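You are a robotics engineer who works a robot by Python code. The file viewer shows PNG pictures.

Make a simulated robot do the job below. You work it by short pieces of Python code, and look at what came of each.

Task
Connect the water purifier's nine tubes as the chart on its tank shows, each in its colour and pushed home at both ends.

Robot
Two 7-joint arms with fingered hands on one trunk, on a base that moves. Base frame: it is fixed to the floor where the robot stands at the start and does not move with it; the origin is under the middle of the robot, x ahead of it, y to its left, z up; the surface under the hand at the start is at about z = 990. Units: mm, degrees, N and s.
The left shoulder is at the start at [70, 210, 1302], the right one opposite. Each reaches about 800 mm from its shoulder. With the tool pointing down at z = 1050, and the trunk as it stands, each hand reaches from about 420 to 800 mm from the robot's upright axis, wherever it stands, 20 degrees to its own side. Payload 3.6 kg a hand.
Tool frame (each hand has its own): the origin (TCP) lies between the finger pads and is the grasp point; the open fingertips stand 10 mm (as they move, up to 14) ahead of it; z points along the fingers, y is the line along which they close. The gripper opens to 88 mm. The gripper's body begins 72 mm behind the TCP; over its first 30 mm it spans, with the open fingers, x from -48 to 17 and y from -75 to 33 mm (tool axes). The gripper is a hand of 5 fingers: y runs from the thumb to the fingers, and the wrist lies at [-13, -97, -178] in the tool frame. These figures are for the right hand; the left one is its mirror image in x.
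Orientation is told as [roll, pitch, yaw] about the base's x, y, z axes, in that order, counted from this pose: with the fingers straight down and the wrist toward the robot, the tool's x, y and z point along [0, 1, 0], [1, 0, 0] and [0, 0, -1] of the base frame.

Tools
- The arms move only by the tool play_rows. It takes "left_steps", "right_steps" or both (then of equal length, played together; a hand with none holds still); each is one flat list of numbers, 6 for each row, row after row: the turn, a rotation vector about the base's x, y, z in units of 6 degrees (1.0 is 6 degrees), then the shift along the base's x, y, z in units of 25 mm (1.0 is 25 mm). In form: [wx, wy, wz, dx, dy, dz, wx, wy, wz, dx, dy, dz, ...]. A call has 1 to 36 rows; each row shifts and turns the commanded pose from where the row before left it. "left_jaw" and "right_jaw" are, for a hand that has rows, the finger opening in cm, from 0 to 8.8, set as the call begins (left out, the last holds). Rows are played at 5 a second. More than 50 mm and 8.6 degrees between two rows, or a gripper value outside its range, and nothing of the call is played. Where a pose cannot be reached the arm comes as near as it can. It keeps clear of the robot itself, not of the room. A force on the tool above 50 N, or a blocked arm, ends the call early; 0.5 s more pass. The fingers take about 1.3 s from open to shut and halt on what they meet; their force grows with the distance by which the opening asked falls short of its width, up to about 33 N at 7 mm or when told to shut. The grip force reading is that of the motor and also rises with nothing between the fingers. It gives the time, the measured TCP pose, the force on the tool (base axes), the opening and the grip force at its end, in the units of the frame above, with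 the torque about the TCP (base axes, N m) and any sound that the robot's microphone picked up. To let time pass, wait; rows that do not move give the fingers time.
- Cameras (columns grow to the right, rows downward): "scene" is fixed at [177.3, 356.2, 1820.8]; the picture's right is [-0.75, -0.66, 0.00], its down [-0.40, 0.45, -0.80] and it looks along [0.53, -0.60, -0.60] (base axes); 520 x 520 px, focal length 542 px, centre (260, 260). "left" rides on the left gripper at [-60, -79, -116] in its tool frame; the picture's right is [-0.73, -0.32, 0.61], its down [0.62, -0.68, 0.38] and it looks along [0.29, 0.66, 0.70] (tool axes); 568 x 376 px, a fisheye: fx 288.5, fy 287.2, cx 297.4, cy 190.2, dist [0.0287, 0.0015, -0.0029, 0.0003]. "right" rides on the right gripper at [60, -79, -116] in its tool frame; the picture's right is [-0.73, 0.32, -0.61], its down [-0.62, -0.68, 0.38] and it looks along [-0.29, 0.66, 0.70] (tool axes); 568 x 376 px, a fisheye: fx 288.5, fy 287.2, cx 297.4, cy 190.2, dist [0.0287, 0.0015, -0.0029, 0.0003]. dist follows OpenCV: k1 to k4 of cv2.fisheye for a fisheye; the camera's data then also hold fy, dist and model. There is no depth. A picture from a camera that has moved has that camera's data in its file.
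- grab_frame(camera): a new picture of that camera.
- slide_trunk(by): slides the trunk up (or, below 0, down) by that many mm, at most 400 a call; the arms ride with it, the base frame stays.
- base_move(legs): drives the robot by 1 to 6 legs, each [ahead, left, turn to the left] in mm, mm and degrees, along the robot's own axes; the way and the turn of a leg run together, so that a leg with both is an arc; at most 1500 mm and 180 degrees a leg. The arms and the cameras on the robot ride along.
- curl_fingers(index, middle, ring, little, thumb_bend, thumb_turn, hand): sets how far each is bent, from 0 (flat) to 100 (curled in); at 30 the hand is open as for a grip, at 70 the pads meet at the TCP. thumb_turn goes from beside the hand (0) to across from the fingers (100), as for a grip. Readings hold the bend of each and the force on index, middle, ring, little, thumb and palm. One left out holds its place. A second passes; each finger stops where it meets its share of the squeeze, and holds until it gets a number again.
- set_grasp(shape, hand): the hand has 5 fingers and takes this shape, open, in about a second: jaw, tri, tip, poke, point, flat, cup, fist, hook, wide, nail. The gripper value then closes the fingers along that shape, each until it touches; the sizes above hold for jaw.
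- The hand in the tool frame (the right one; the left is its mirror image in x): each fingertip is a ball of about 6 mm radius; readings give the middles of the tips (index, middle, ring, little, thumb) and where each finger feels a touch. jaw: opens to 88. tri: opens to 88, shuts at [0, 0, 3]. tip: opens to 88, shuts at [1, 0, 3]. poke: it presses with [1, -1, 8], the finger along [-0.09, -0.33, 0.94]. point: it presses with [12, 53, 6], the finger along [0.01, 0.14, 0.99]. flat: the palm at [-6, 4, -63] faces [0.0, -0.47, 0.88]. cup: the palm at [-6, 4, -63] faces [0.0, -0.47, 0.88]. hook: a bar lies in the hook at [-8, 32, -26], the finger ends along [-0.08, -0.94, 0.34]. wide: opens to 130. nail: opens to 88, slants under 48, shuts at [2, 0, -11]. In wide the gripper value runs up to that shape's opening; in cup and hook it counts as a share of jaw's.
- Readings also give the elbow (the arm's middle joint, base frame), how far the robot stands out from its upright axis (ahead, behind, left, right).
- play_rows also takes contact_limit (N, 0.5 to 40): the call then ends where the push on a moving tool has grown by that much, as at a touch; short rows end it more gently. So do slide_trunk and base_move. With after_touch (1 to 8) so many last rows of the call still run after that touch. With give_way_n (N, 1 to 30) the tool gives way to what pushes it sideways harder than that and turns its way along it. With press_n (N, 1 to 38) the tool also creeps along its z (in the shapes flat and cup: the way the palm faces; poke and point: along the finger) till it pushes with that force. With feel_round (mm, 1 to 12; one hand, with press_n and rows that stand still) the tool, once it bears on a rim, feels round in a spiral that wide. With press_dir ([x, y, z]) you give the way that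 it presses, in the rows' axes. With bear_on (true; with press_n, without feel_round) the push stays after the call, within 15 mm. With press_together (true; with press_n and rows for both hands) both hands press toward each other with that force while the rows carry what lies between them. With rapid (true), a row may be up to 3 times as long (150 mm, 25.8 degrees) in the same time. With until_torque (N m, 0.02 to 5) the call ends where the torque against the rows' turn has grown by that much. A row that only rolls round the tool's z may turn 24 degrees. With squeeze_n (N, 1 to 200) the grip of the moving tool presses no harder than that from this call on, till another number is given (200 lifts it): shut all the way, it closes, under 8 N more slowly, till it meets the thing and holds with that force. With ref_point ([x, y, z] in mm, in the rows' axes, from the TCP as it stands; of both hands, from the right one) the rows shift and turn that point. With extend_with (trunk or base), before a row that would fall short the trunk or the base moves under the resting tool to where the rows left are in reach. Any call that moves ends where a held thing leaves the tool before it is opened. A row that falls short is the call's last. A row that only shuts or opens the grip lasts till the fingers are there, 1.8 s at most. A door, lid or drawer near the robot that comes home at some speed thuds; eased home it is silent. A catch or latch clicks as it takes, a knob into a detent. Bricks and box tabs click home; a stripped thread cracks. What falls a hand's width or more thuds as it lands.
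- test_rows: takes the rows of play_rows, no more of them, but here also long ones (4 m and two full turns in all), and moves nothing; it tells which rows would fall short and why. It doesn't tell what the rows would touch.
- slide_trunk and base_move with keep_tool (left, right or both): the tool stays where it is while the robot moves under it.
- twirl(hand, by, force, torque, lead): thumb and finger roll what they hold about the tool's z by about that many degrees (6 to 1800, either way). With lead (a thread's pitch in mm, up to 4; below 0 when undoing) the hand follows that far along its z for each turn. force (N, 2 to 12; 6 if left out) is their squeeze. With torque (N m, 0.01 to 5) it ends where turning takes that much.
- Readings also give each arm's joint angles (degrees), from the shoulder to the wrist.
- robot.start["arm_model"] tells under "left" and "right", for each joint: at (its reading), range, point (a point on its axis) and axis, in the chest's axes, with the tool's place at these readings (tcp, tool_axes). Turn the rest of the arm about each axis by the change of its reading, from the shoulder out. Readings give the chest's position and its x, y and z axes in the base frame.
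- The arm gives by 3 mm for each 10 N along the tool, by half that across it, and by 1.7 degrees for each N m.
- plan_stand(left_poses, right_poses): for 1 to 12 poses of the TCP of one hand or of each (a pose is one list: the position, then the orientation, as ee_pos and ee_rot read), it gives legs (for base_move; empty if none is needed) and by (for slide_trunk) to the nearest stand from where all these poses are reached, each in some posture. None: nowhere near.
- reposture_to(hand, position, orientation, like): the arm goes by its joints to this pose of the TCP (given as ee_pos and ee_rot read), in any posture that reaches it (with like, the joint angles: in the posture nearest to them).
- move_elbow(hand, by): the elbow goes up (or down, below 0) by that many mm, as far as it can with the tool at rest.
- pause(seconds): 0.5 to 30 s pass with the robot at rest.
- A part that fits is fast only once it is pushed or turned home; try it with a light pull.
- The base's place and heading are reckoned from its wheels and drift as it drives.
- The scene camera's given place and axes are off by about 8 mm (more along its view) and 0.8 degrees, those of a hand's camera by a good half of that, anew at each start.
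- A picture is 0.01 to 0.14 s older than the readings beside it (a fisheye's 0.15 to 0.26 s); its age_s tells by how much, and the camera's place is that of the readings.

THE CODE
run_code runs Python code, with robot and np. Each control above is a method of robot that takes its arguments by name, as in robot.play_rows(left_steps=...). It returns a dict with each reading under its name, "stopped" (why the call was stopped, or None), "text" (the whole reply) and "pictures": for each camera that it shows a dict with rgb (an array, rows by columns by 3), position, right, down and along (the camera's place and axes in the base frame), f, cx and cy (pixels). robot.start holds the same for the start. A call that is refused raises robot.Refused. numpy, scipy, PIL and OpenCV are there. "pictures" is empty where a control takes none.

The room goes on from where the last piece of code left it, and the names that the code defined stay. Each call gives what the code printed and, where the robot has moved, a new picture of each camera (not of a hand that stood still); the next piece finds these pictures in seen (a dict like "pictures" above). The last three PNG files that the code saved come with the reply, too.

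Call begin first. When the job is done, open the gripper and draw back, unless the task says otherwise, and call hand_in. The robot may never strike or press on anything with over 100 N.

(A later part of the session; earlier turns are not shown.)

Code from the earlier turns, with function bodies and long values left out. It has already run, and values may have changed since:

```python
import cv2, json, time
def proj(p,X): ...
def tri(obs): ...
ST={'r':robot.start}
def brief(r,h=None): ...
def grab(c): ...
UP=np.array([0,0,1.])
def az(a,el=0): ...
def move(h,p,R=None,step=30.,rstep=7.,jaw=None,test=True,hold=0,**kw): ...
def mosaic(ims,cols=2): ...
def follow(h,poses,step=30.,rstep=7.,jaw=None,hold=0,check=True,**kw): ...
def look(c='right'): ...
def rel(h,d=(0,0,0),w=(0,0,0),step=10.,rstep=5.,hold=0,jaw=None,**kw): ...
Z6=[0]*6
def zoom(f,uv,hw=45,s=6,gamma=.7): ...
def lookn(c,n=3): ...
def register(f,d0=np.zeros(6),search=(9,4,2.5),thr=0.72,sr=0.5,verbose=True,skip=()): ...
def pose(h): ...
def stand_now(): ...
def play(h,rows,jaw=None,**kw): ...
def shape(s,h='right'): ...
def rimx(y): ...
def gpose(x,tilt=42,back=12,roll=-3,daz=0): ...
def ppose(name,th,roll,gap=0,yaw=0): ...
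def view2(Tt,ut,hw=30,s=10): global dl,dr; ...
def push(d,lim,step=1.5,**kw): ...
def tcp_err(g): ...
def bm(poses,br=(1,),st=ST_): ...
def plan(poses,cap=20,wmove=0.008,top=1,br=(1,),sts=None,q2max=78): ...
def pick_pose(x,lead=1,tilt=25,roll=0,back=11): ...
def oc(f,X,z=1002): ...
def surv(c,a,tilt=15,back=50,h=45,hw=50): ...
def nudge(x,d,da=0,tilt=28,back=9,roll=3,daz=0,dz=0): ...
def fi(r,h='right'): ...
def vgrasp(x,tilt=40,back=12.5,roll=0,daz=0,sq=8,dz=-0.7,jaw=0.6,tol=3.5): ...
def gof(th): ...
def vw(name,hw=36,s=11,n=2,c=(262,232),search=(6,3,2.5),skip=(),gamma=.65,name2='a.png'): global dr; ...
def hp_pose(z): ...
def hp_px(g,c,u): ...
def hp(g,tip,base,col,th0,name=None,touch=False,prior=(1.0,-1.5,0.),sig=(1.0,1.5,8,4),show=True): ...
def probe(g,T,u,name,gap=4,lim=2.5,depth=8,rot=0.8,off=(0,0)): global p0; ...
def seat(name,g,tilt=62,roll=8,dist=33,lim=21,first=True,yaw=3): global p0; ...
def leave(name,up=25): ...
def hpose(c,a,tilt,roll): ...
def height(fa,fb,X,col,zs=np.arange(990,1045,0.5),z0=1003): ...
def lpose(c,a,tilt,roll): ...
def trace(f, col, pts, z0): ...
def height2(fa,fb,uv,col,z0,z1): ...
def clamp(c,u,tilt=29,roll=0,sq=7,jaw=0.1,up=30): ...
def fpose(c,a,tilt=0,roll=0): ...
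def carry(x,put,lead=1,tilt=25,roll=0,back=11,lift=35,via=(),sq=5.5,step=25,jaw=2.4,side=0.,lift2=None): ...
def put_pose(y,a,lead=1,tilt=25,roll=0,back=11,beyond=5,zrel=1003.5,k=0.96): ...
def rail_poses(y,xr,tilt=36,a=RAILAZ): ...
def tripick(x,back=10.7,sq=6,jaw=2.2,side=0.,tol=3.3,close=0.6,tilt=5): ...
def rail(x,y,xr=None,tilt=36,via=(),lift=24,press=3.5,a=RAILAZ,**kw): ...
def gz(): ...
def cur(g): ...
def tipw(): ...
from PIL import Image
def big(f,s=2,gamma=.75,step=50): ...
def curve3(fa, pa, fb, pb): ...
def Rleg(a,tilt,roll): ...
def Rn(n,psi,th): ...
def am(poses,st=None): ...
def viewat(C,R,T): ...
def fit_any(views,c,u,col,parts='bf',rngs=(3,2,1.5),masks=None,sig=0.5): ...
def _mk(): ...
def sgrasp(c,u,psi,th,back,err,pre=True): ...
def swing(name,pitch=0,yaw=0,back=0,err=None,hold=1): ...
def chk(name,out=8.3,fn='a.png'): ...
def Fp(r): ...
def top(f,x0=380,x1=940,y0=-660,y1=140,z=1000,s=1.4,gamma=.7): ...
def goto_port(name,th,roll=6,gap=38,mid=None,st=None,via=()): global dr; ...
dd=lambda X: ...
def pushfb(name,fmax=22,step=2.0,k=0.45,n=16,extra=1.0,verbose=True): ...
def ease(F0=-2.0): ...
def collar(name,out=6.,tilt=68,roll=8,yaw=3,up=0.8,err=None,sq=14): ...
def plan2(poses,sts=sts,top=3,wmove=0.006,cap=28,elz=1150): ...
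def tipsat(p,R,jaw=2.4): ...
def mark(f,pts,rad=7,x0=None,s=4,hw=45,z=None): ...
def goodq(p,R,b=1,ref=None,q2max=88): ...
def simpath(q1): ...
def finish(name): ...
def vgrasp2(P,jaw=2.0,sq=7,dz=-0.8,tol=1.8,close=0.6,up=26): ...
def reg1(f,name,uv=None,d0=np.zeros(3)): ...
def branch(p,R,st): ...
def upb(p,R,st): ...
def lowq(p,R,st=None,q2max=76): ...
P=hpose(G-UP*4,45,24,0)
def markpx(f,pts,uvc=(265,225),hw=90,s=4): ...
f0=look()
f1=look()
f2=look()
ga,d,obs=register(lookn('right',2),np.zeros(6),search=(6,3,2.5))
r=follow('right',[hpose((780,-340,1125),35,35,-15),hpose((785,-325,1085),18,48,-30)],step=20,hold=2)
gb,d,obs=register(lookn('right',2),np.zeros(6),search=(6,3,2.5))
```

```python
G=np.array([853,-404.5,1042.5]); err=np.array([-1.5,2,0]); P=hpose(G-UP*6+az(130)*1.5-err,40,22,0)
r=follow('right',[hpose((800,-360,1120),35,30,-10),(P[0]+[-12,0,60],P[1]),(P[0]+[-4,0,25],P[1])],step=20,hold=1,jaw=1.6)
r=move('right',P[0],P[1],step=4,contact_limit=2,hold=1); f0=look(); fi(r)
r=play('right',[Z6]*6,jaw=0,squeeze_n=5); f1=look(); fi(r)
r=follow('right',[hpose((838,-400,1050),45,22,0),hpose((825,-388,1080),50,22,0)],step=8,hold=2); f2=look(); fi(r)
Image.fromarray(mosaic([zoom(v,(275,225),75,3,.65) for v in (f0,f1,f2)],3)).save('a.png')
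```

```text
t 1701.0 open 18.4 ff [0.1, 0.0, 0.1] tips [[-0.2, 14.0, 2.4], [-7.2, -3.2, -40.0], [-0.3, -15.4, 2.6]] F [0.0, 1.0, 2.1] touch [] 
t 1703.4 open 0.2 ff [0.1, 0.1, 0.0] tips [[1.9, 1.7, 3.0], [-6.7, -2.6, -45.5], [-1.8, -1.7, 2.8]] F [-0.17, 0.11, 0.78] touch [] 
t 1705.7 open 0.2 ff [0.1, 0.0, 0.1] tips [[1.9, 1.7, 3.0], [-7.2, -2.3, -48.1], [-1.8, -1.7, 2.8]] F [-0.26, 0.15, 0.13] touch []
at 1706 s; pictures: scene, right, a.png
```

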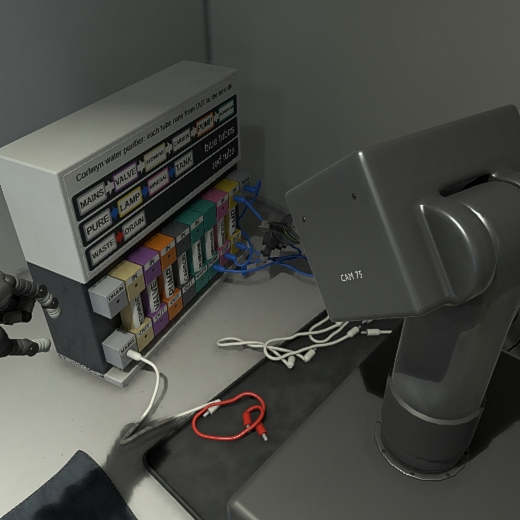

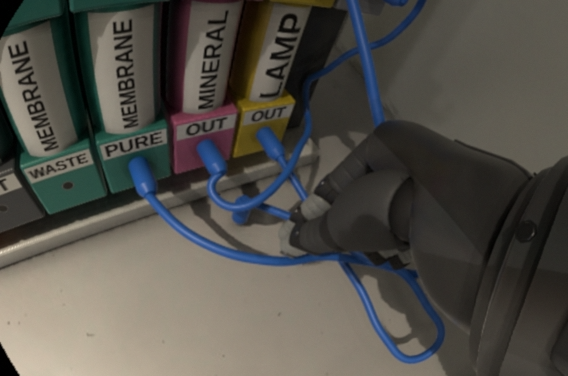

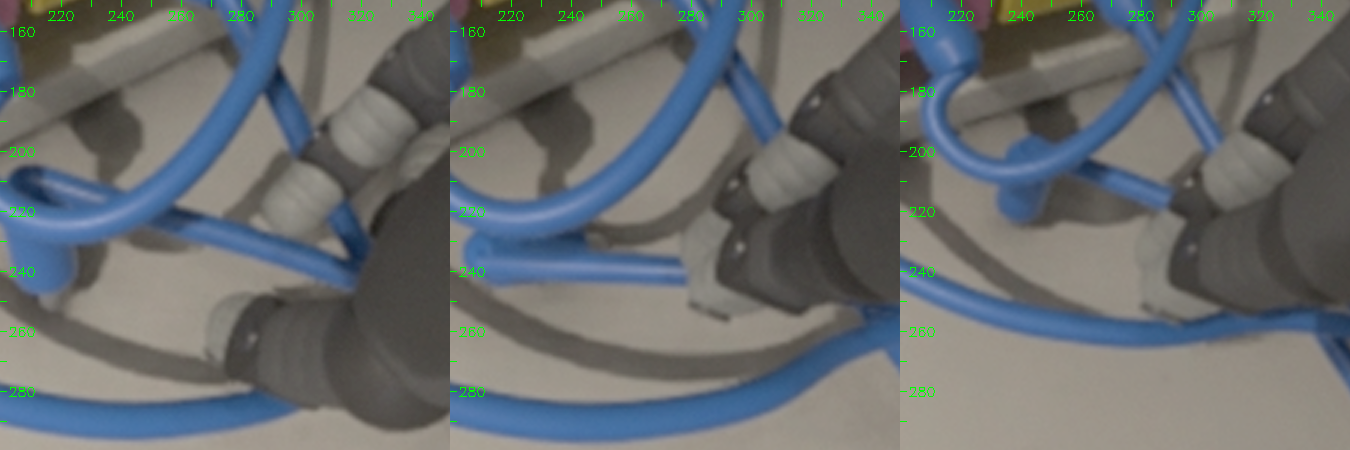

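```python
r=play('right',[Z6]*3,jaw=2.2,squeeze_n=200)
r=follow('right',[hpose((780,-380,1140),55,20,0),hpose((715,-520,1125),80,0,5)],step=25,hold=2); ga=lookn('right',2); brief(r,'right')
r=follow('right',[hpose((690,-470,1120),45,25,0),hpose((690,-450,1075),20,40,-25)],step=25,hold=2); gb=lookn('right',2); brief(r,'right')
Image.fromarray(mosaic([zoom(v,proj(v,np.array([780,-450,1050.]))[0],90,4,.65) for v in (ga,gb)],2)).save('a.png')
```

```text
right pos [686.8, -541.2, 1128.2] rot [0.5, 5.4, -11.8] F [0.1, 0.3, -0.5] open 24.3 grip 0.1 q [43.2, 71.7, -37.0, 61.4, 79.4, -58.8, -8.1] elbow [336.5, -415.6, 1322.8]
stopped None base [187.2, 84.7, -1.9] out [562.0, 267.0, 561.0, 664.0] chest [191.5, 82.3, 1387.7]
right pos [658.0, -467.9, 1076.0] rot [39.9, -25.0, -72.1] F [0.7, -0.2, 0.2] open 24.5 grip 0.1 q [15.4, 82.1, -55.6, 102.4, -21.5, -56.9, 160.2] elbow [273.8, -428.1, 1338.2]
stopped None base [187.2, 84.7, -1.9] out [508.0, 267.0, 562.0, 574.0] chest [190.8, 83.6, 1393.4]
at 1715 s; pictures: scene, right, a.png
```

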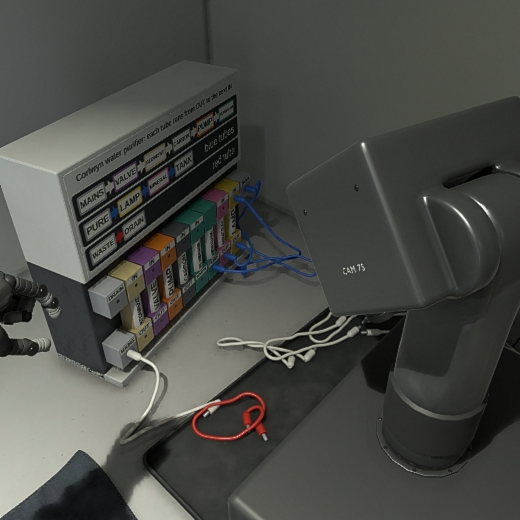

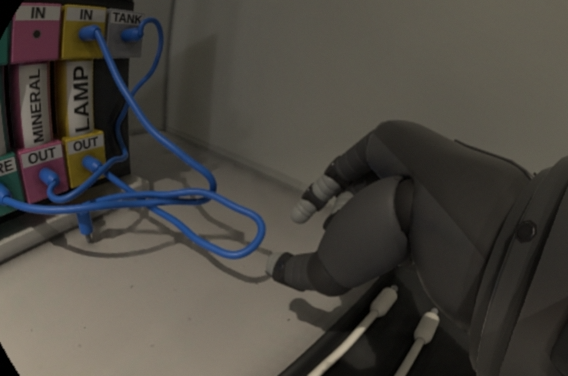

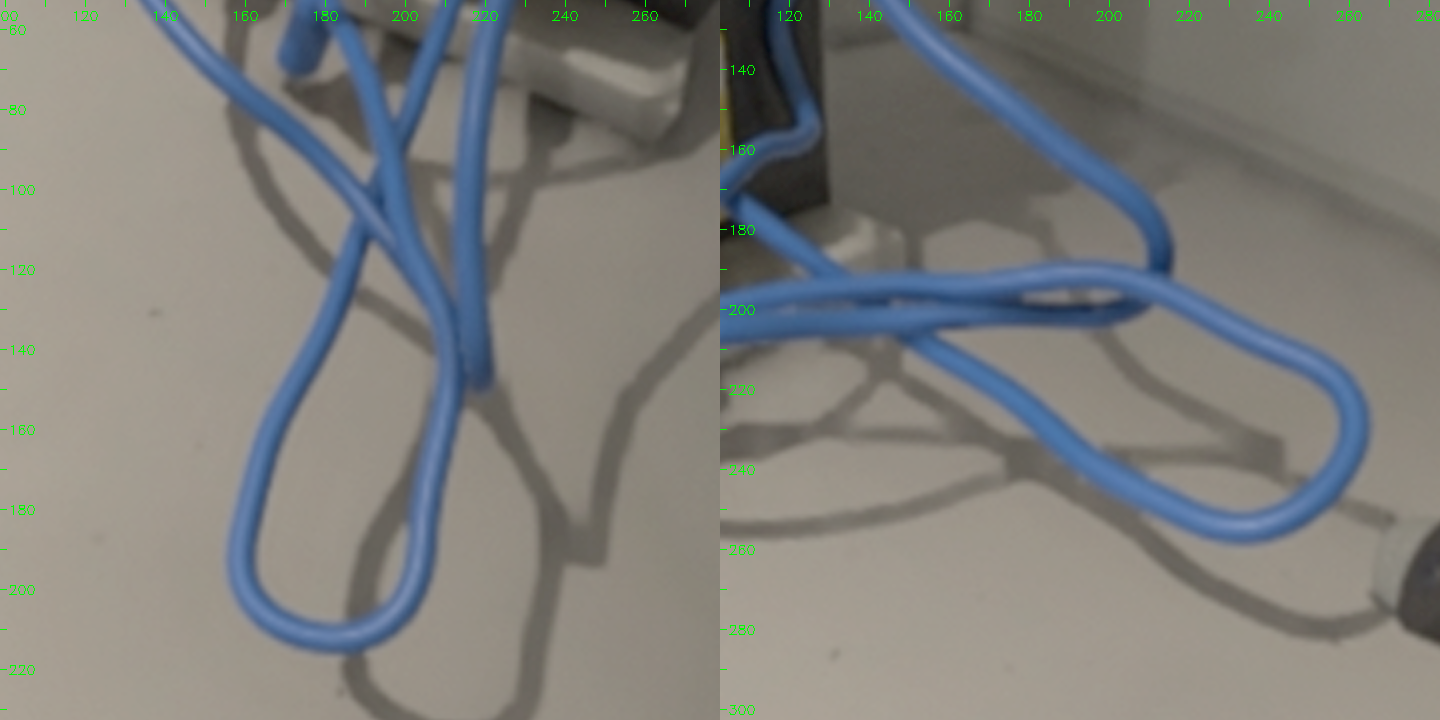

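```python
Lg=curve3(ga,[(192,80),(198,100),(205,118),(211,140),(208,160),(204.5,180),(202,198),(194,209),(182,212.5),(166,208),(159,192),(163,170),(175,145)],gb,[(105,197),(130,195),(160,194),(180,192),(197,190.5),(212,193),(228,202),(245,211),(256,217),(261,228),(257,242),(246,252),(232,255),(215,250),(195,239),(175,222),(152,208)])
print(tri([(ga,(218,147)),(gb,(213,187))]),tri([(ga,(216,110)),(gb,(190,162))]))
```

```text
(192, 80) [129. 195.] [ 838. -421. 1052.] [-0.  -0.1]
(198, 100) [154. 194.] [ 819. -436. 1055.] [-0.  -0.1]
(205, 118) [178. 192.] [ 803. -450. 1059.] [-0. -0.]
(211, 140) [204. 192.] [ 785. -463. 1063.] [-0.  -0.1]
(208, 160) [222. 199.] [ 769. -469. 1061.] [-0. -0.]
(204.5, 180) [239. 208.] [ 755. -474. 1058.] [-0.  -0.1]
(202, 198) [255. 216.] [ 742. -478. 1054.] [-0. -0.]
(194, 209) [259. 233.] [ 736. -478. 1042.] [-0. -0.]
(182, 212.5) [257. 242.] [ 730. -471. 1040.] [-0.1 -1. ]
(166, 208) [251. 247.] [ 726. -458. 1044.] [0.  0.1]
(159, 192) [229. 254.] [ 737. -448. 1037.] [0.  0.2]
(163, 170) [207. 245.] [ 754. -442. 1037.] [0.  0.2]
(175, 145) [185. 231.] [ 779. -440. 1039.] [0.  0.2]
(array([ 781.17, -470.13, 1066.  ]), [array([-0.1, -0.8]), array([0.7, 0.4])]) (array([ 792.22, -454.47, 1087.14]), [array([0.1, 1. ]), array([-0.8, -0.5])])
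at 1715 s; pictures: none, as the robot has not moved
```

```python
G=np.array([750,-475.5,1057.]); P=hpose(G-UP*7,30,18,0)
r=follow('right',[hpose((715,-470,1120),30,25,-5),(P[0]+[-3,0,30],P[1])],step=20,hold=1,jaw=2.2)
r=move('right',P[0],P[1],step=4,contact_limit=1.5,hold=1); f0=look(); fi(r)
r=play('right',[Z6]*6,jaw=0.1,squeeze_n=5); f1=look(); fi(r)
r=follow('right',[hpose((755,-458,1075),40,18,0)],step=8,hold=2); f2=look(); fi(r)
Image.fromarray(mosaic([zoom(v,(255,215),90,3,.65) for v in (f0,f1,f2)],3)).save('a.png')
```

```text
t 1719.1 open 24.5 ff [0.0, 0.1, 0.0] tips [[0.0, 17.1, 3.0], [-6.7, -2.5, -39.8], [0.3, -18.3, 2.7]] F [0.8, -0.2, -0.2] touch [] 
t 1721.9 open 0.1 ff [0.0, 0.0, 0.1] tips [[1.1, 4.6, 4.0], [-6.5, -3.0, -47.1], [-0.8, -6.8, 3.6]] F [0.12, 0.09, 0.03] touch [] 
t 1723.3 open 0.1 ff [0.0, 0.1, 0.0] tips [[1.1, 4.6, 4.0], [-6.5, -3.0, -47.1], [0.2, -5.7, 4.7]] F [-0.28, -0.3, -0.24] touch []
at 1723 s; pictures: scene, right, a.png
```

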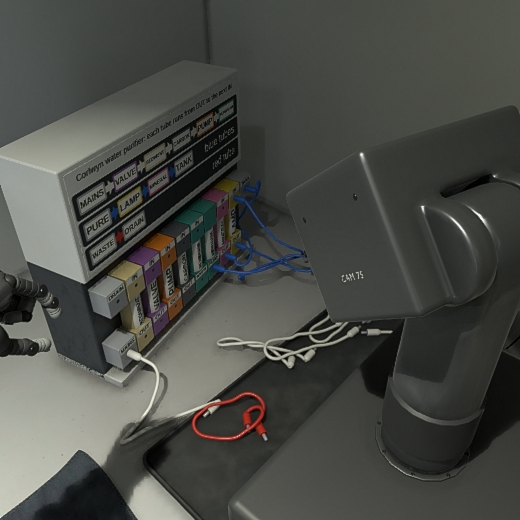

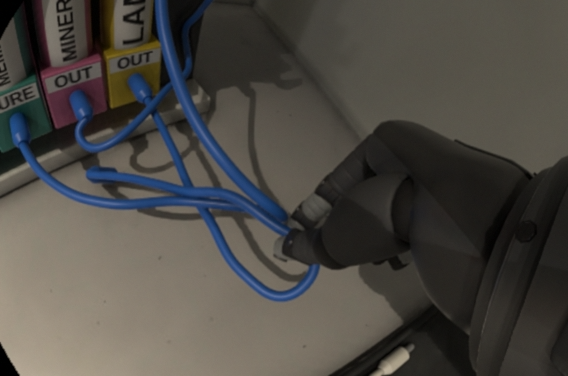

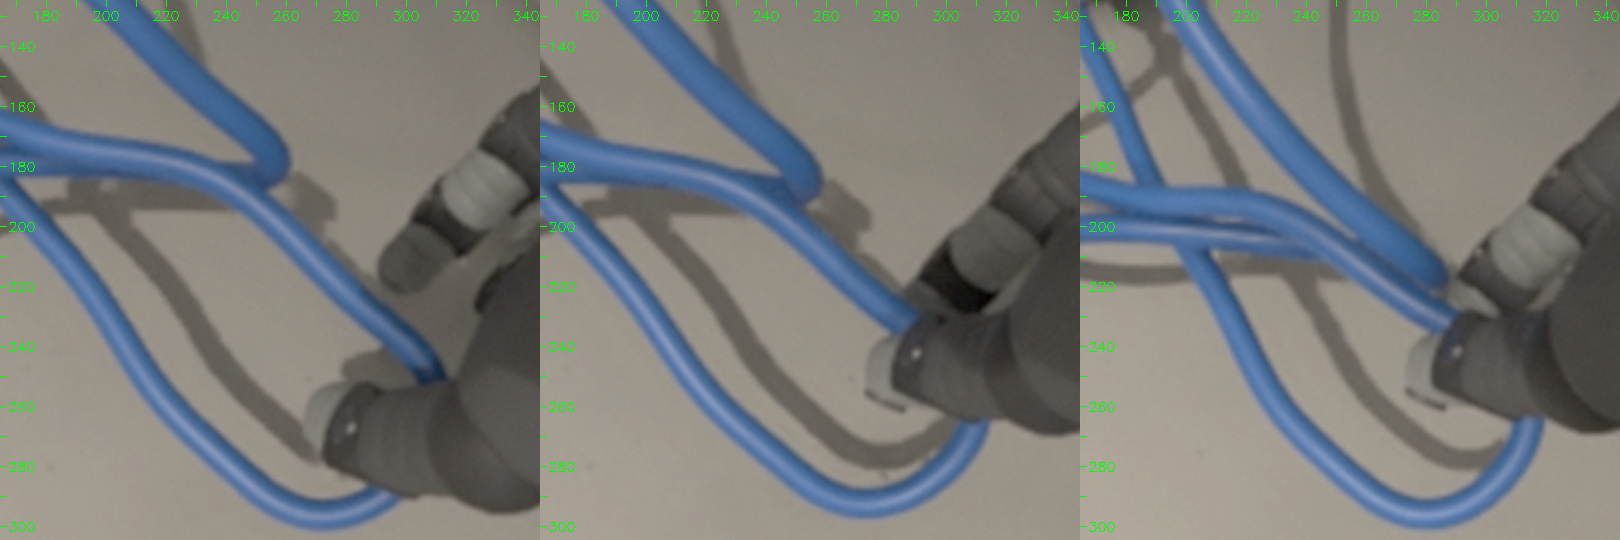

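```python
ims_=[]
for c_,a_ in (((778,-425,1088),48),((800,-392,1098),52)):
    r=follow('right',[hpose(c_,a_,18,-5)],step=8,hold=2); fi(r); ims_.append(zoom(look(),(235,225),110,3,.65))
Image.fromarray(mosaic(ims_,2)).save('a.png')
```

```text
t 1725.1 open 0.1 ff [0.1, 0.0, 0.1] tips [[0.8, 5.7, 4.2], [-6.5, -3.0, -47.1], [0.4, -7.4, 4.6]] F [-1.01, -0.79, 0.02] touch [] 
t 1726.9 open 0.1 ff [0.1, 0.0, 0.0] tips [[0.8, 5.7, 4.2], [-6.5, -3.0, -47.1], [0.4, -7.4, 4.6]] F [-1.14, -0.92, 0.45] touch []
at 1727 s; pictures: scene, right, a.png
```

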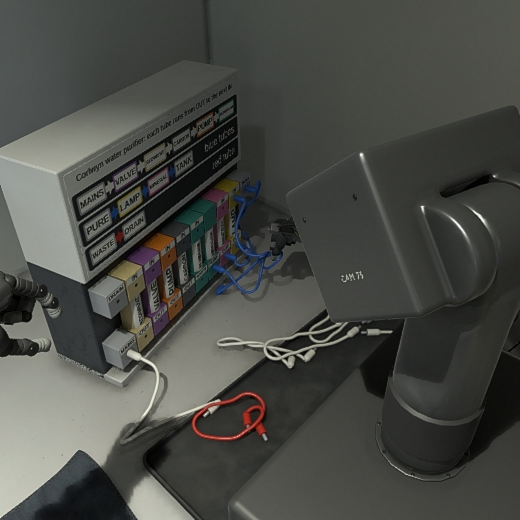

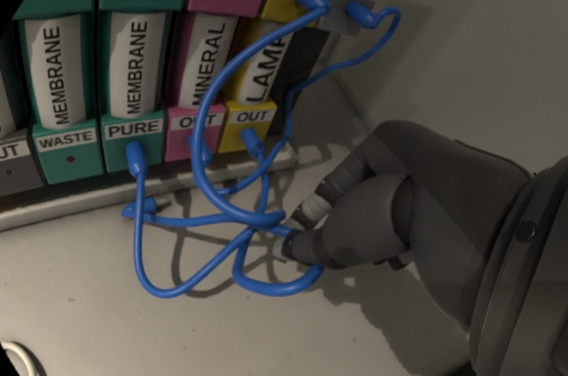

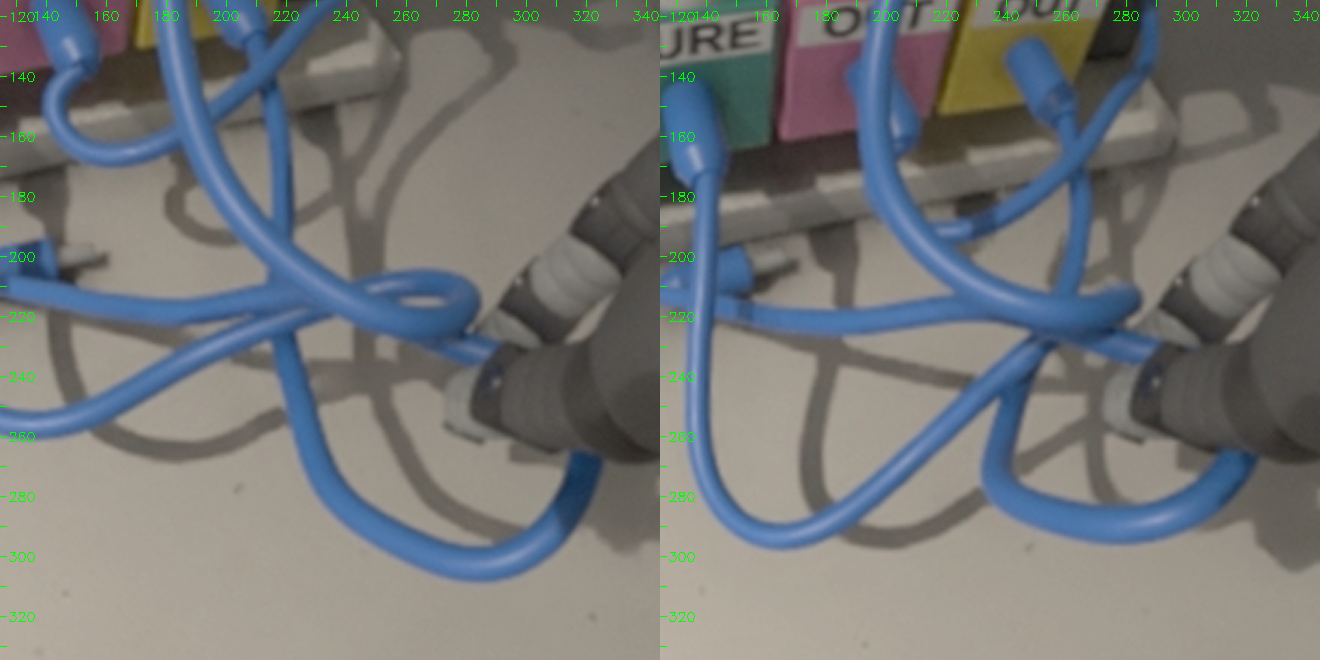

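```python
ims_=[]
for c_,a_ in (((748,-450,1085),40),((712,-430,1095),35),((705,-370,1120),35)):
    r=follow('right',[hpose(c_,a_,20,0)],step=10,hold=2); fi(r); ims_.append(zoom(look(),(215,200),130,2,.65))
Image.fromarray(mosaic(ims_,3)).save('a.png')
```

```text
t 1729.2 open 0.1 ff [0.1, 0.1, 0.0] tips [[0.8, 5.7, 4.2], [-6.5, -3.0, -47.1], [0.4, -7.4, 4.6]] F [0.43, 0.01, -0.51] touch [] 
t 1730.8 open 0.1 ff [0.0, 0.0, 0.1] tips [[0.8, 5.7, 4.2], [-6.5, -3.0, -47.1], [0.4, -7.4, 4.6]] F [1.67, 0.49, -0.78] touch [] 
t 1732.7 open 0.1 ff [0.0, 0.0, 0.1] tips [[0.8, 5.7, 4.2], [-6.5, -3.0, -47.1], [0.4, -7.4, 4.6]] F [2.53, -0.3, -0.73] touch []
at 1733 s; pictures: scene, right, a.png
```

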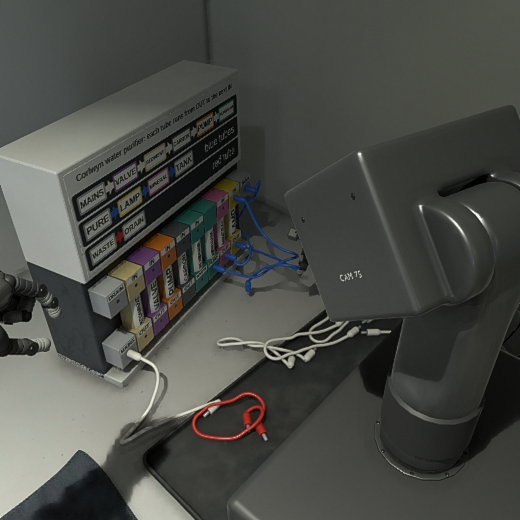

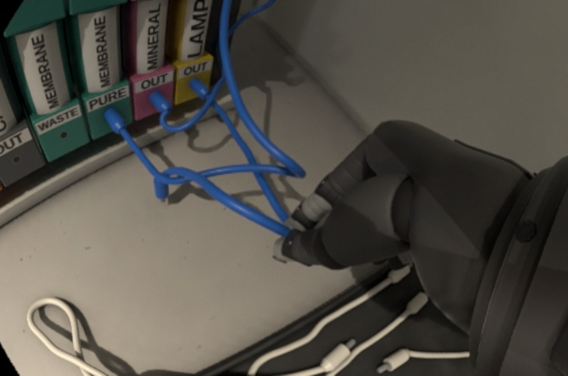

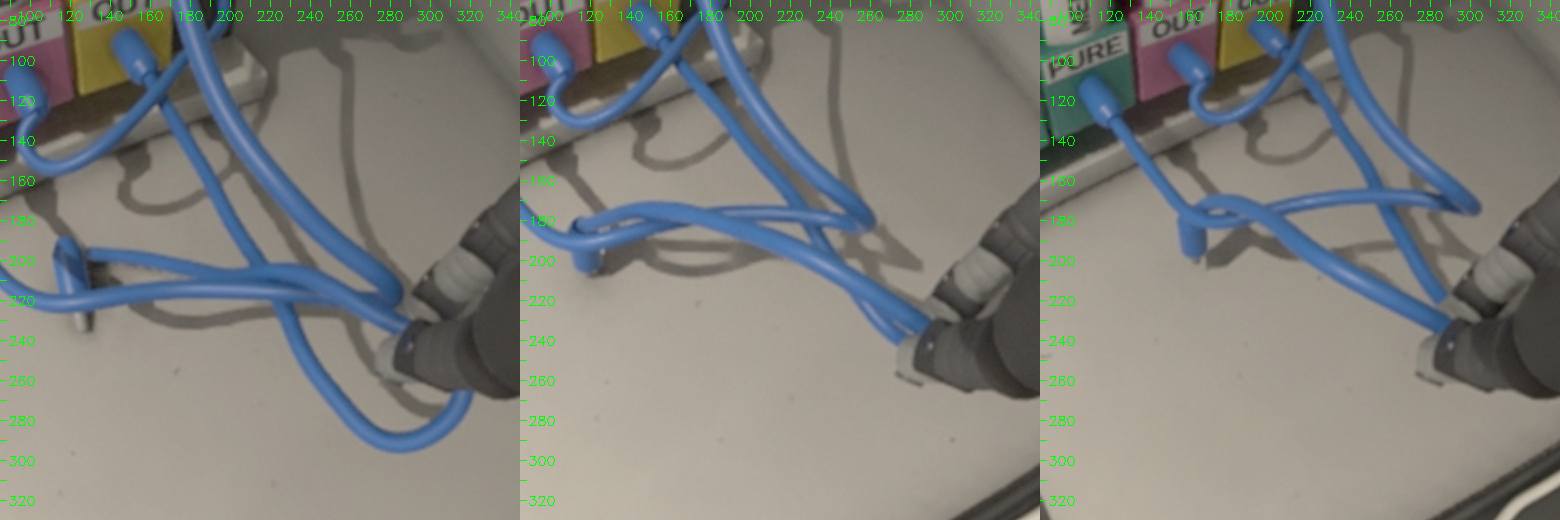

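```python
ims_=[]
for c_,a_,t_ in (((718,-395,1135),70,28),((722,-420,1145),100,32),((725,-440,1140),125,30)):
    r=follow('right',[hpose(c_,a_,t_,5)],step=10,hold=2); fi(r); ims_.append(cv2.resize(big(look(),1,.65,500),None,fx=1,fy=1)); print(r['right_joint angles'])
Image.fromarray(mosaic(ims_,2)).save('a.png')
```

```text
t 1735.1 open 0.1 ff [0.1, 0.1, 0.1] tips [[0.8, 5.7, 4.2], [-6.5, -3.0, -47.1], [0.4, -7.4, 4.6]] F [0.63, -0.54, -0.08] touch [] 
[31.4, 82.2, -40.6, 84.5, 99.6, -41.2, 22.1]
t 1736.9 open 0.1 ff [0.0, 0.1, 0.0] tips [[0.8, 5.7, 4.2], [-6.5, -3.0, -47.1], [0.4, -7.4, 4.6]] F [-0.18, -0.51, -0.49] touch [] 
[52.9, 63.2, -39.3, 44.8, 109.3, -78.8, -27.7]
TEST: right hand would fall short: row 2, 3, 4 (row 2: joint 6 at its end (1 is at the shoulder); short by 4.0 mm and 5.0 degrees; no clear posture reaches the last pose from here; it does with the base 71.0 mm ahead and -71.0 to the left; it does with the tool turned by [-8.0, -27.0, -9.0] degrees about the base axes; with extend_with the robot looks for a place from which the rows are in reach)
Traceback (most recent call last):
  File "code317", line 3, in <module>
    r=follow('right',[hpose(c_,a_,t_,5)],step=10,hold=2); fi(r); ims_.append(cv2.resize(big(look(),1,.65,500),None,fx=1,fy=1)); print(r['right_joint angles'])
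  File "code22", line 16, in follow
    if check and not test(h,poses): raise RuntimeError('not reachable')
                                    ^^^^^^^^^^^^^^^^^^^^^^^^^^^^^^^^^^^
RuntimeError: not reachable
at 1737 s; pictures: scene, right
```

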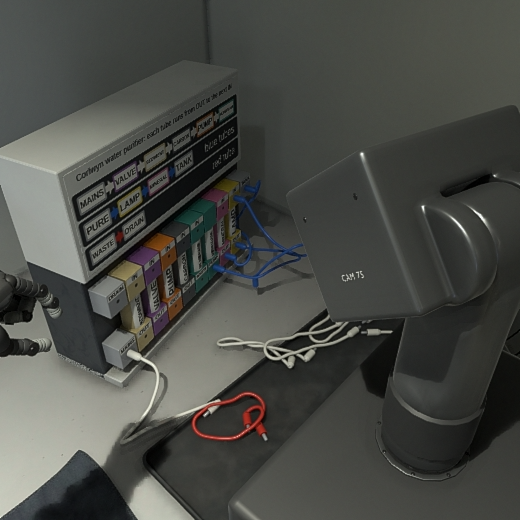

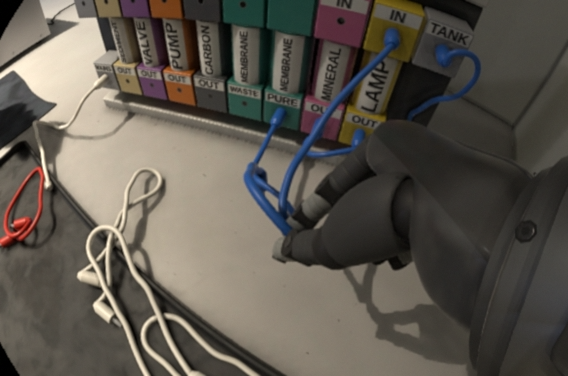

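```python
r=follow('right',[hpose((722,-400,1130),65,25,0),hpose((715,-365,1080),45,22,0),hpose((712,-355,1020),45,22,0),hpose((712,-355,1008),45,22,0)],step=10,hold=1); fi(r)
r=play('right',[Z6]*4,jaw=2.6,squeeze_n=200); r=rel('right',(-8,0,45),step=8,hold=1); fi(r)
r=follow('right',[hpose((715,-400,1130),70,10,5)],step=20,hold=2); ga,d,obs=register(lookn('right',2),np.zeros(6),search=(6,3,2.5))
r=follow('right',[hpose((720,-340,1125),40,30,-10),hpose((735,-315,1085),20,45,-28)],step=20,hold=2); gb,d,obs=register(lookn('right',2),np.zeros(6),search=(6,3,2.5)); brief(r,'right')
Image.fromarray(mosaic([zoom(v,proj(v,np.array([800,-360,1040.]))[0],90,4,.65) for v in (ga,gb)],2)).save('a.png')
```

```text
t 1742.1 open 0.1 ff [0.0, 0.0, 0.0] tips [[0.8, 5.7, 4.2], [-6.5, -3.0, -47.1], [0.4, -7.4, 4.6]] F [1.9, -1.0, 0.7] touch [] 
t 1745.7 open 24.2 ff [0.0, 0.1, 0.0] tips [[-0.6, 19.3, 4.1], [-7.0, -4.0, -39.0], [0.1, -20.2, 2.7]] F [0.5, 0.0, 0.5] touch [] 
reg right [-0.92  0.92  0.58  0.19  0.04 -0.39] {'L2': 0.05, 'L3': 0.04, 'L4': 0.04, 'L5': 0.04}
reg right [-2.33 -0.37  3.49  0.04  1.06  0.49] {'L4': 0.09, 'L5': 0.08, 'U4': 0.07, 'U5': 0.04, 'U7': 0.02}
right pos [709.5, -336.0, 1088.8] rot [45.1, -27.8, -72.1] F [-0.8, 0.0, 0.1] open 23.6 grip 0.0 q [22.2, 65.3, -55.5, 110.1, -25.9, -73.8, 145.9] elbow [313.4, -399.6, 1254.9]
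stopped None base [187.2, 84.7, -1.9] out [555.0, 267.0, 562.0, 553.0] chest [191.6, 83.8, 1386.7]
at 1750 s; pictures: scene, right, a.png
```

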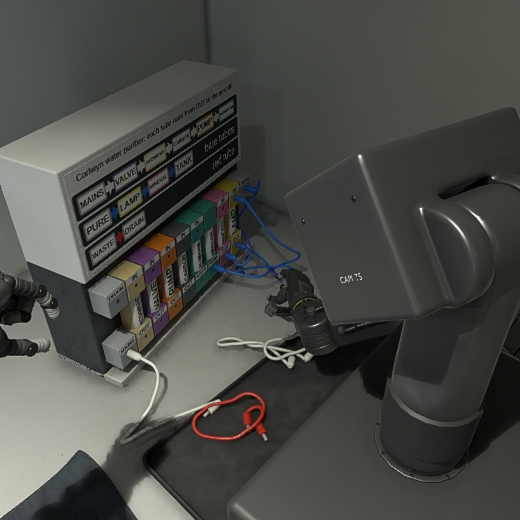

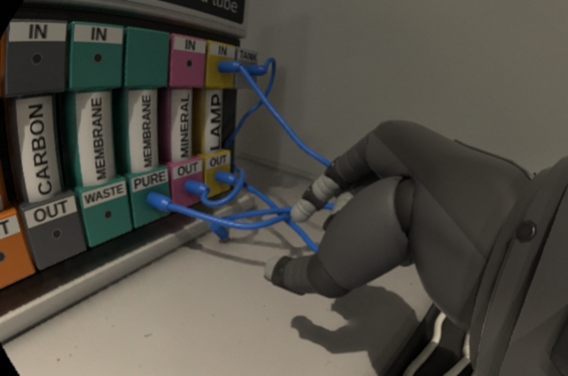

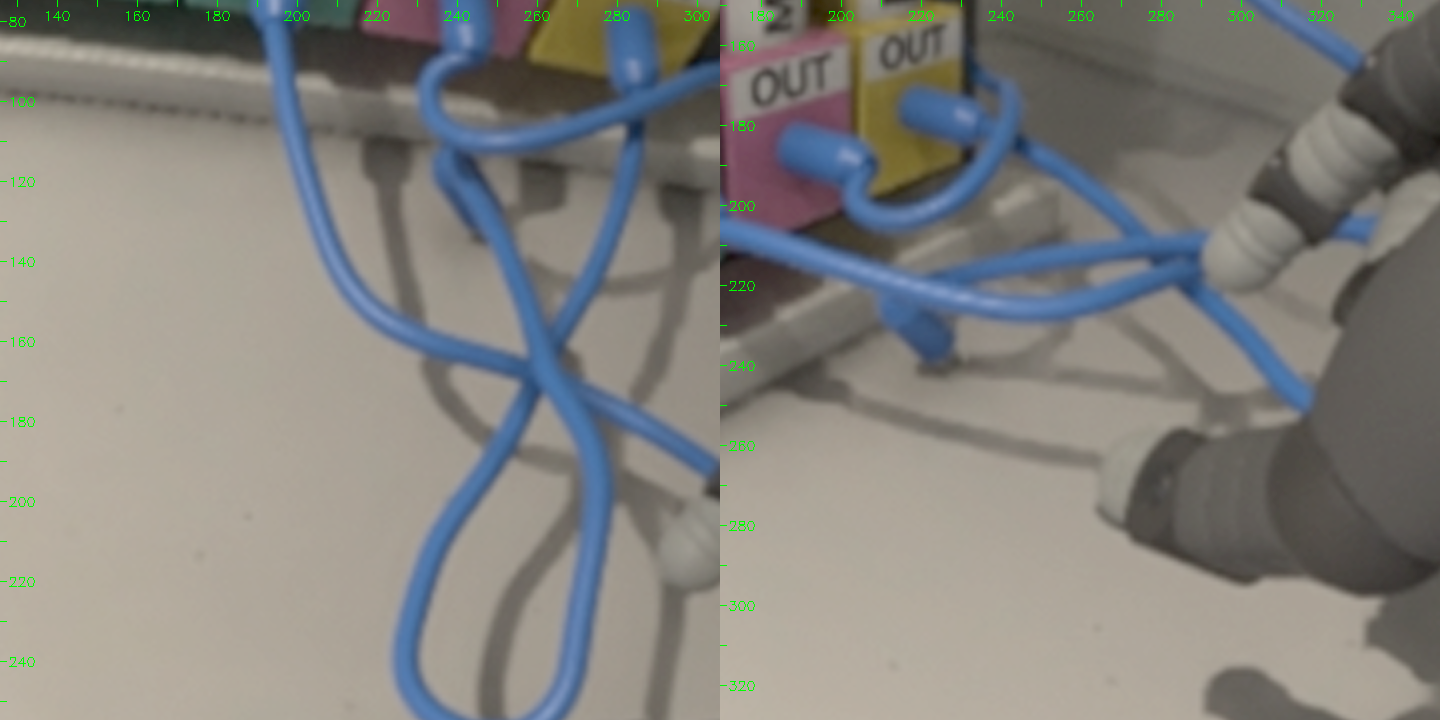

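```python
print('B2'); Lg=curve3(ga,[(239,116),(250,133),(258,152),(263,167),(270,181),(275,197),(273,220)],gb,[(212,221),(225,217.5),(245,214),(270,210.5),(292,209),(325,206),(334,206)])
print('B3'); L3_=curve3(ga,[(197,100),(205,130),(215,150),(232,161),(255,166)],gb,[(172,206),(200,215),(225,223),(245,226),(265,223.5),(290,215)])
print(tri([(ga,(238,114)),(gb,(212,223))]),tri([(ga,(245,133)),(gb,(226,240))]))
r=follow('right',[hpose((700,-380,1125),25,35,-10)],step=20,hold=2); gc,d,obs=register(lookn('right',2),np.zeros(6),search=(6,3,2.5))
Image.fromarray(markpx(gc,list(Lg)+list(L3_),(215,200),100,4)).save('a.png')
```

```text
B2
(239, 116) [218. 219.] [ 878. -372. 1027.] [-0. -0.]
(250, 133) [245. 214.] [ 849. -385. 1040.] [-0.  -0.1]
(258, 152) [272. 210.] [ 820. -394. 1052.] [-0. -0.]
(263, 167) [291. 209.] [ 801. -399. 1058.] [-0. -0.]
(270, 181) [309. 207.] [ 786. -405. 1063.] [-0. -0.]
(275, 197) [328. 206.] [ 769. -409. 1069.] [-0.  -0.1]
(273, 220) [334. 206.] [ 754. -407. 1071.] [-1.5 -8.4]
B3
(197, 100) [190. 212.] [ 854. -325. 1057.] [-0. -0.]
(205, 130) [225. 223.] [ 825. -341. 1053.] [-0. -0.]
(215, 150) [251. 225.] [ 807. -355. 1053.] [-0. -0.]
(232, 161) [271. 222.] [ 800. -371. 1054.] [-0.  -0.1]
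(255, 166) [284. 217.] [ 805. -394. 1050.] [-0. -0.]
(array([ 888.36, -371.06, 1019.15]), [array([-0. , -0.1]), array([0.1, 0.1])]) (array([ 886.59, -388.48,  992.31]), [array([0. , 0.1]), array([-0.1, -0. ])])
reg right [-0.03  3.15 -0.33 -0.44  0.02  0.17] {'L4': 0.02, 'L5': 0.01, 'U7': 0.01}
at 1752 s; pictures: scene, right, a.png
```

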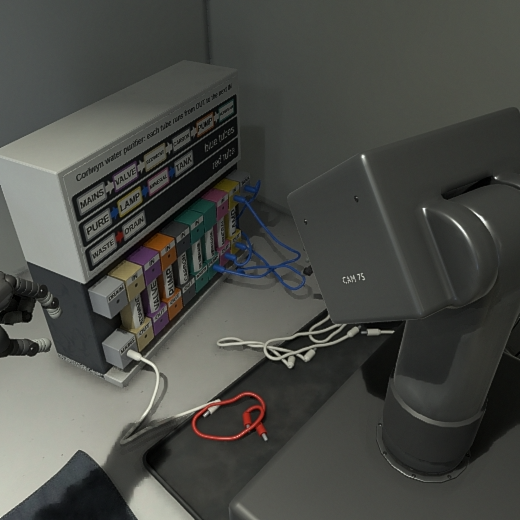

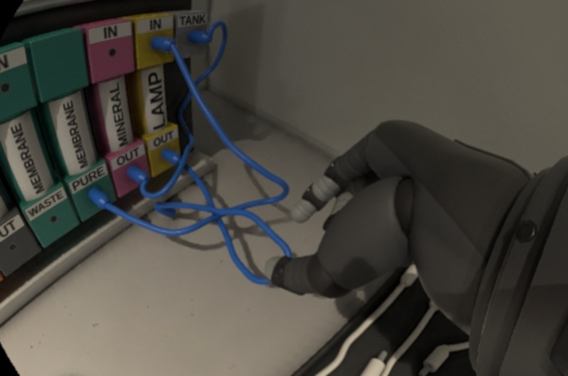

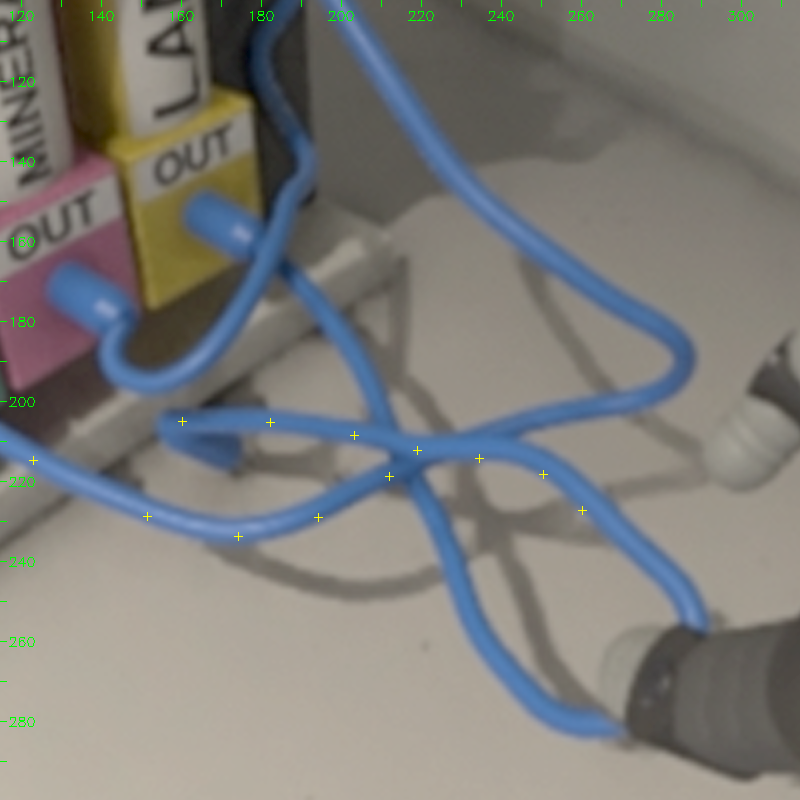

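```python
import inspect
fs=grab('scene'); f=lookn('right',2)
Image.fromarray(cv2.resize(fs['rgb'],None,fx=2,fy=2,interpolation=cv2.INTER_CUBIC)).save('a.png')
Image.fromarray(big(f)).save('b.png')
print(pose('right'),stand_now()); brief(ST['r'],'right')
```

```text
(array([ 698.15, -380.73, 1127.67]), array([[ 0.7 ,  0.42,  0.58],
       [ 0.44, -0.89,  0.11],
       [ 0.57,  0.17, -0.81]])) [ 195.58   87.24    0.06 1386.7 ]
right pos [673.3, -400.7, 1128.0] rot [35.1, -10.0, -67.0] F [-0.5, -0.1, -0.1] open 23.6 grip 0.1 q [23.8, 87.6, -49.4, 115.9, 11.5, -55.4, 137.8] elbow [272.1, -434.5, 1363.8]
stopped None base [187.2, 84.7, -1.9] out [521.0, 267.0, 561.0, 581.0] chest [191.8, 83.2, 1386.7]
at 1752 s; pictures: a.png, b.png
```

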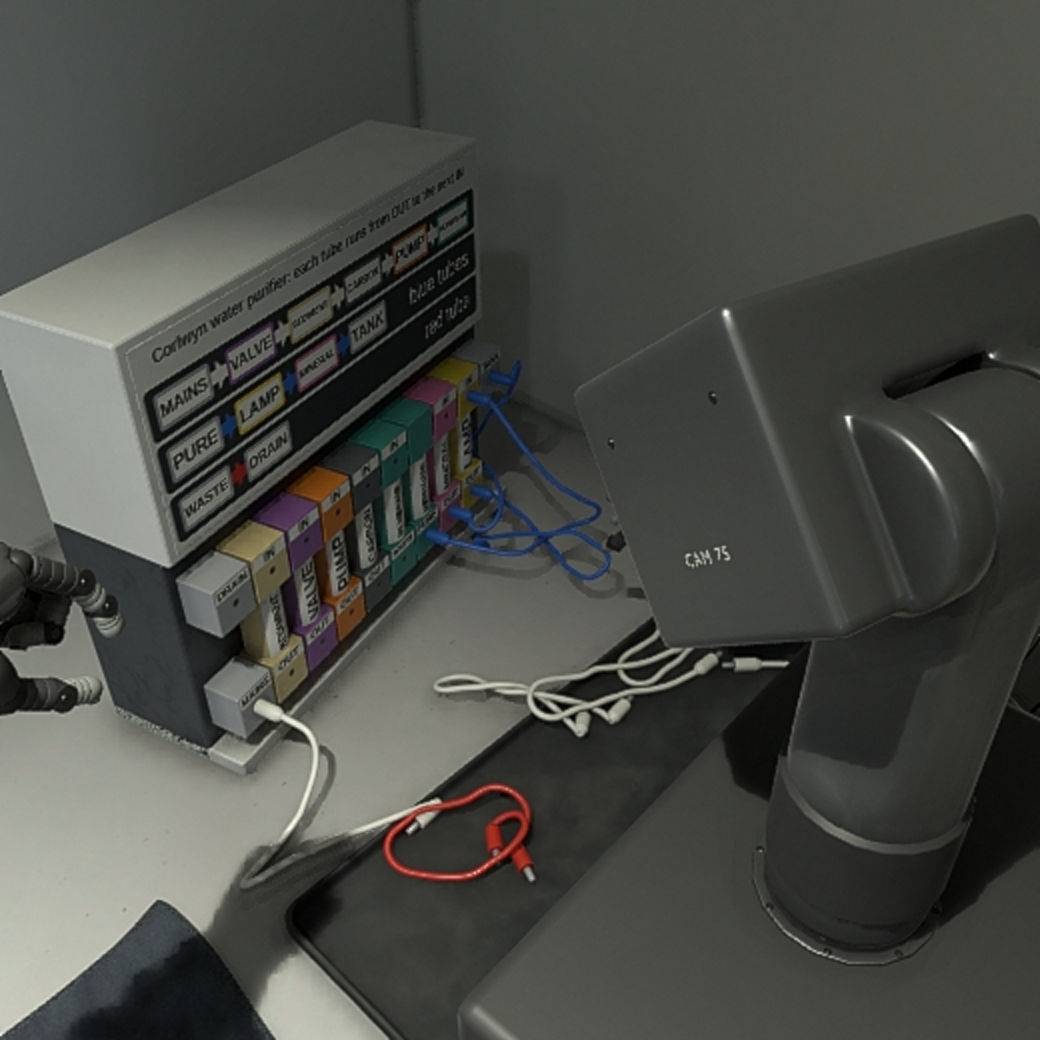

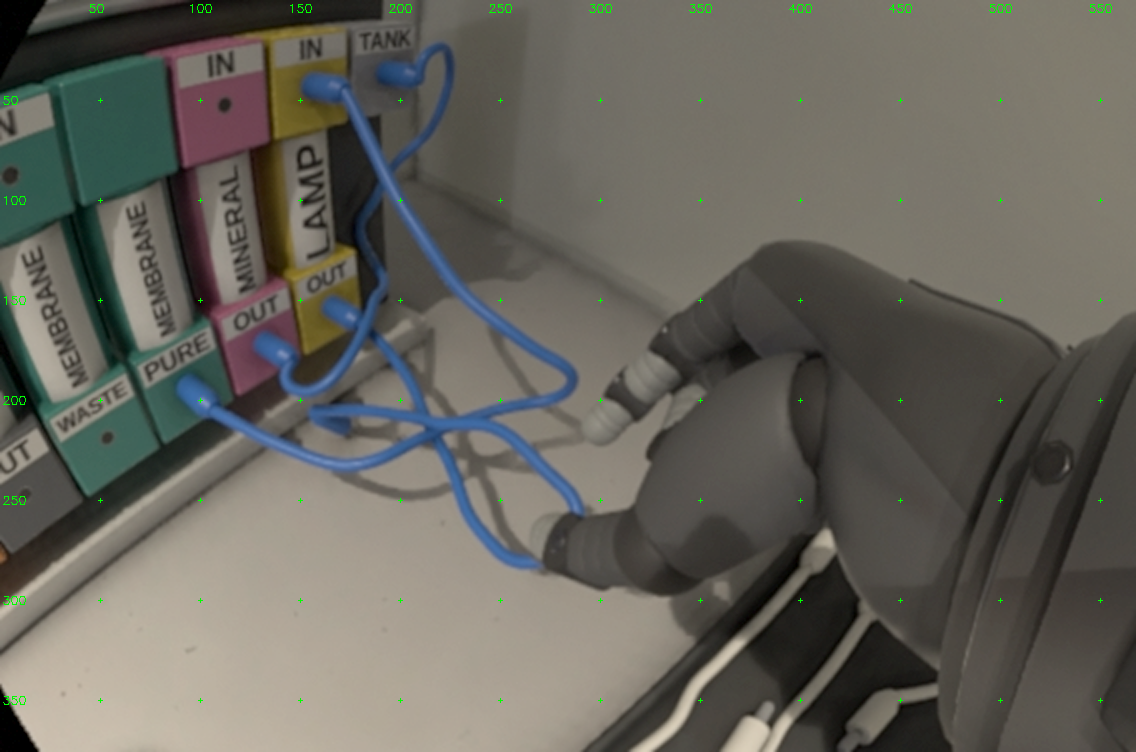

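```python
C=np.array([772,-411,1056.])
P=[hpose(C+UP*35,5,0,0),hpose(C,5,0,0),hpose([755,-400,1120],15,0,0),hpose([755,-340,1140],60,0,0),hpose([735,-270,1130],125,0,0),hpose([730,-260,1030],135,0,0)]
am(P)
print(ST['r']['right_shape'],ST['r']['right_fingertips'])
r=follow('right',[P[0]],step=15,hold=2,jaw=2.2); brief(r,'right')
fa=lookn('right',2)
leg=np.array([(769,-412,1063),(786,-406,1059),(801,-399,1058),(820,-394,1052),(849,-385,1040),(878,-372,1027)],float)
Image.fromarray(markpx(fa,list(leg)+tipsat(*P[1],jaw=2.2),uvc=(250,220),hw=110,s=4)).save('a.png')
```

```text
[ 772. -411. 1094.] (19, [97, -3, 128, 65, 29, 33, -121], [572, -127, 1406]) (18, [95, -5, 124, 65, -144, -35, 55], [572, -120, 1396])
[ 772. -411. 1059.] (19, [90, -4, 123, 61, 38, 34, -123], [572, -126, 1369]) (19, [90, -4, 123, 61, -142, -34, 57], [572, -126, 1369])
[ 755. -400. 1123.] (15, [103, -8, 128, 79, 45, 25, -148], [567, -101, 1441]) (15, [103, -8, 128, 79, -135, -25, 32], [567, -101, 1441])
[ 755. -340. 1143.] (24, [106, 68, -123, 96, -123, 55, -107], [402, -395, 1412]) (24, [106, 68, -123, 96, 57, -55, 73], [402, -395, 1412])
[ 735. -270. 1133.] (19, [108, 69, -128, 91, -67, 34, 153], [395, -399, 1412]) (40, [89, 72, -103, 91, 103, -41, -23], [386, -403, 1379])
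[ 730. -260. 1033.] (42, [77, 65, -105, 81, -60, 33, 130], [415, -386, 1346]) (45, [70, 65, -95, 81, 114, -36, -47], [409, -387, 1332])
tip [[-0.6, 19.3, 4.1], [-7.0, -4.0, -39.0], [-20.0, -5.9, -47.9], [-30.9, -6.9, -52.0], [0.1, -20.2, 2.7]]
right pos [746.0, -433.2, 1093.0] rot [0.1, 0.0, -86.9] F [0.2, 0.1, 0.2] open 20.4 grip 0.0 q [83.3, 53.2, -101.9, 66.9, 56.0, -81.0, 107.2] elbow [449.1, -365.3, 1359.0]
stopped None base [187.2, 84.7, -1.9] out [645.0, 267.0, 562.0, 534.0] chest [191.8, 84.9, 1388.5]
at 1754 s; pictures: scene, right, a.png
```

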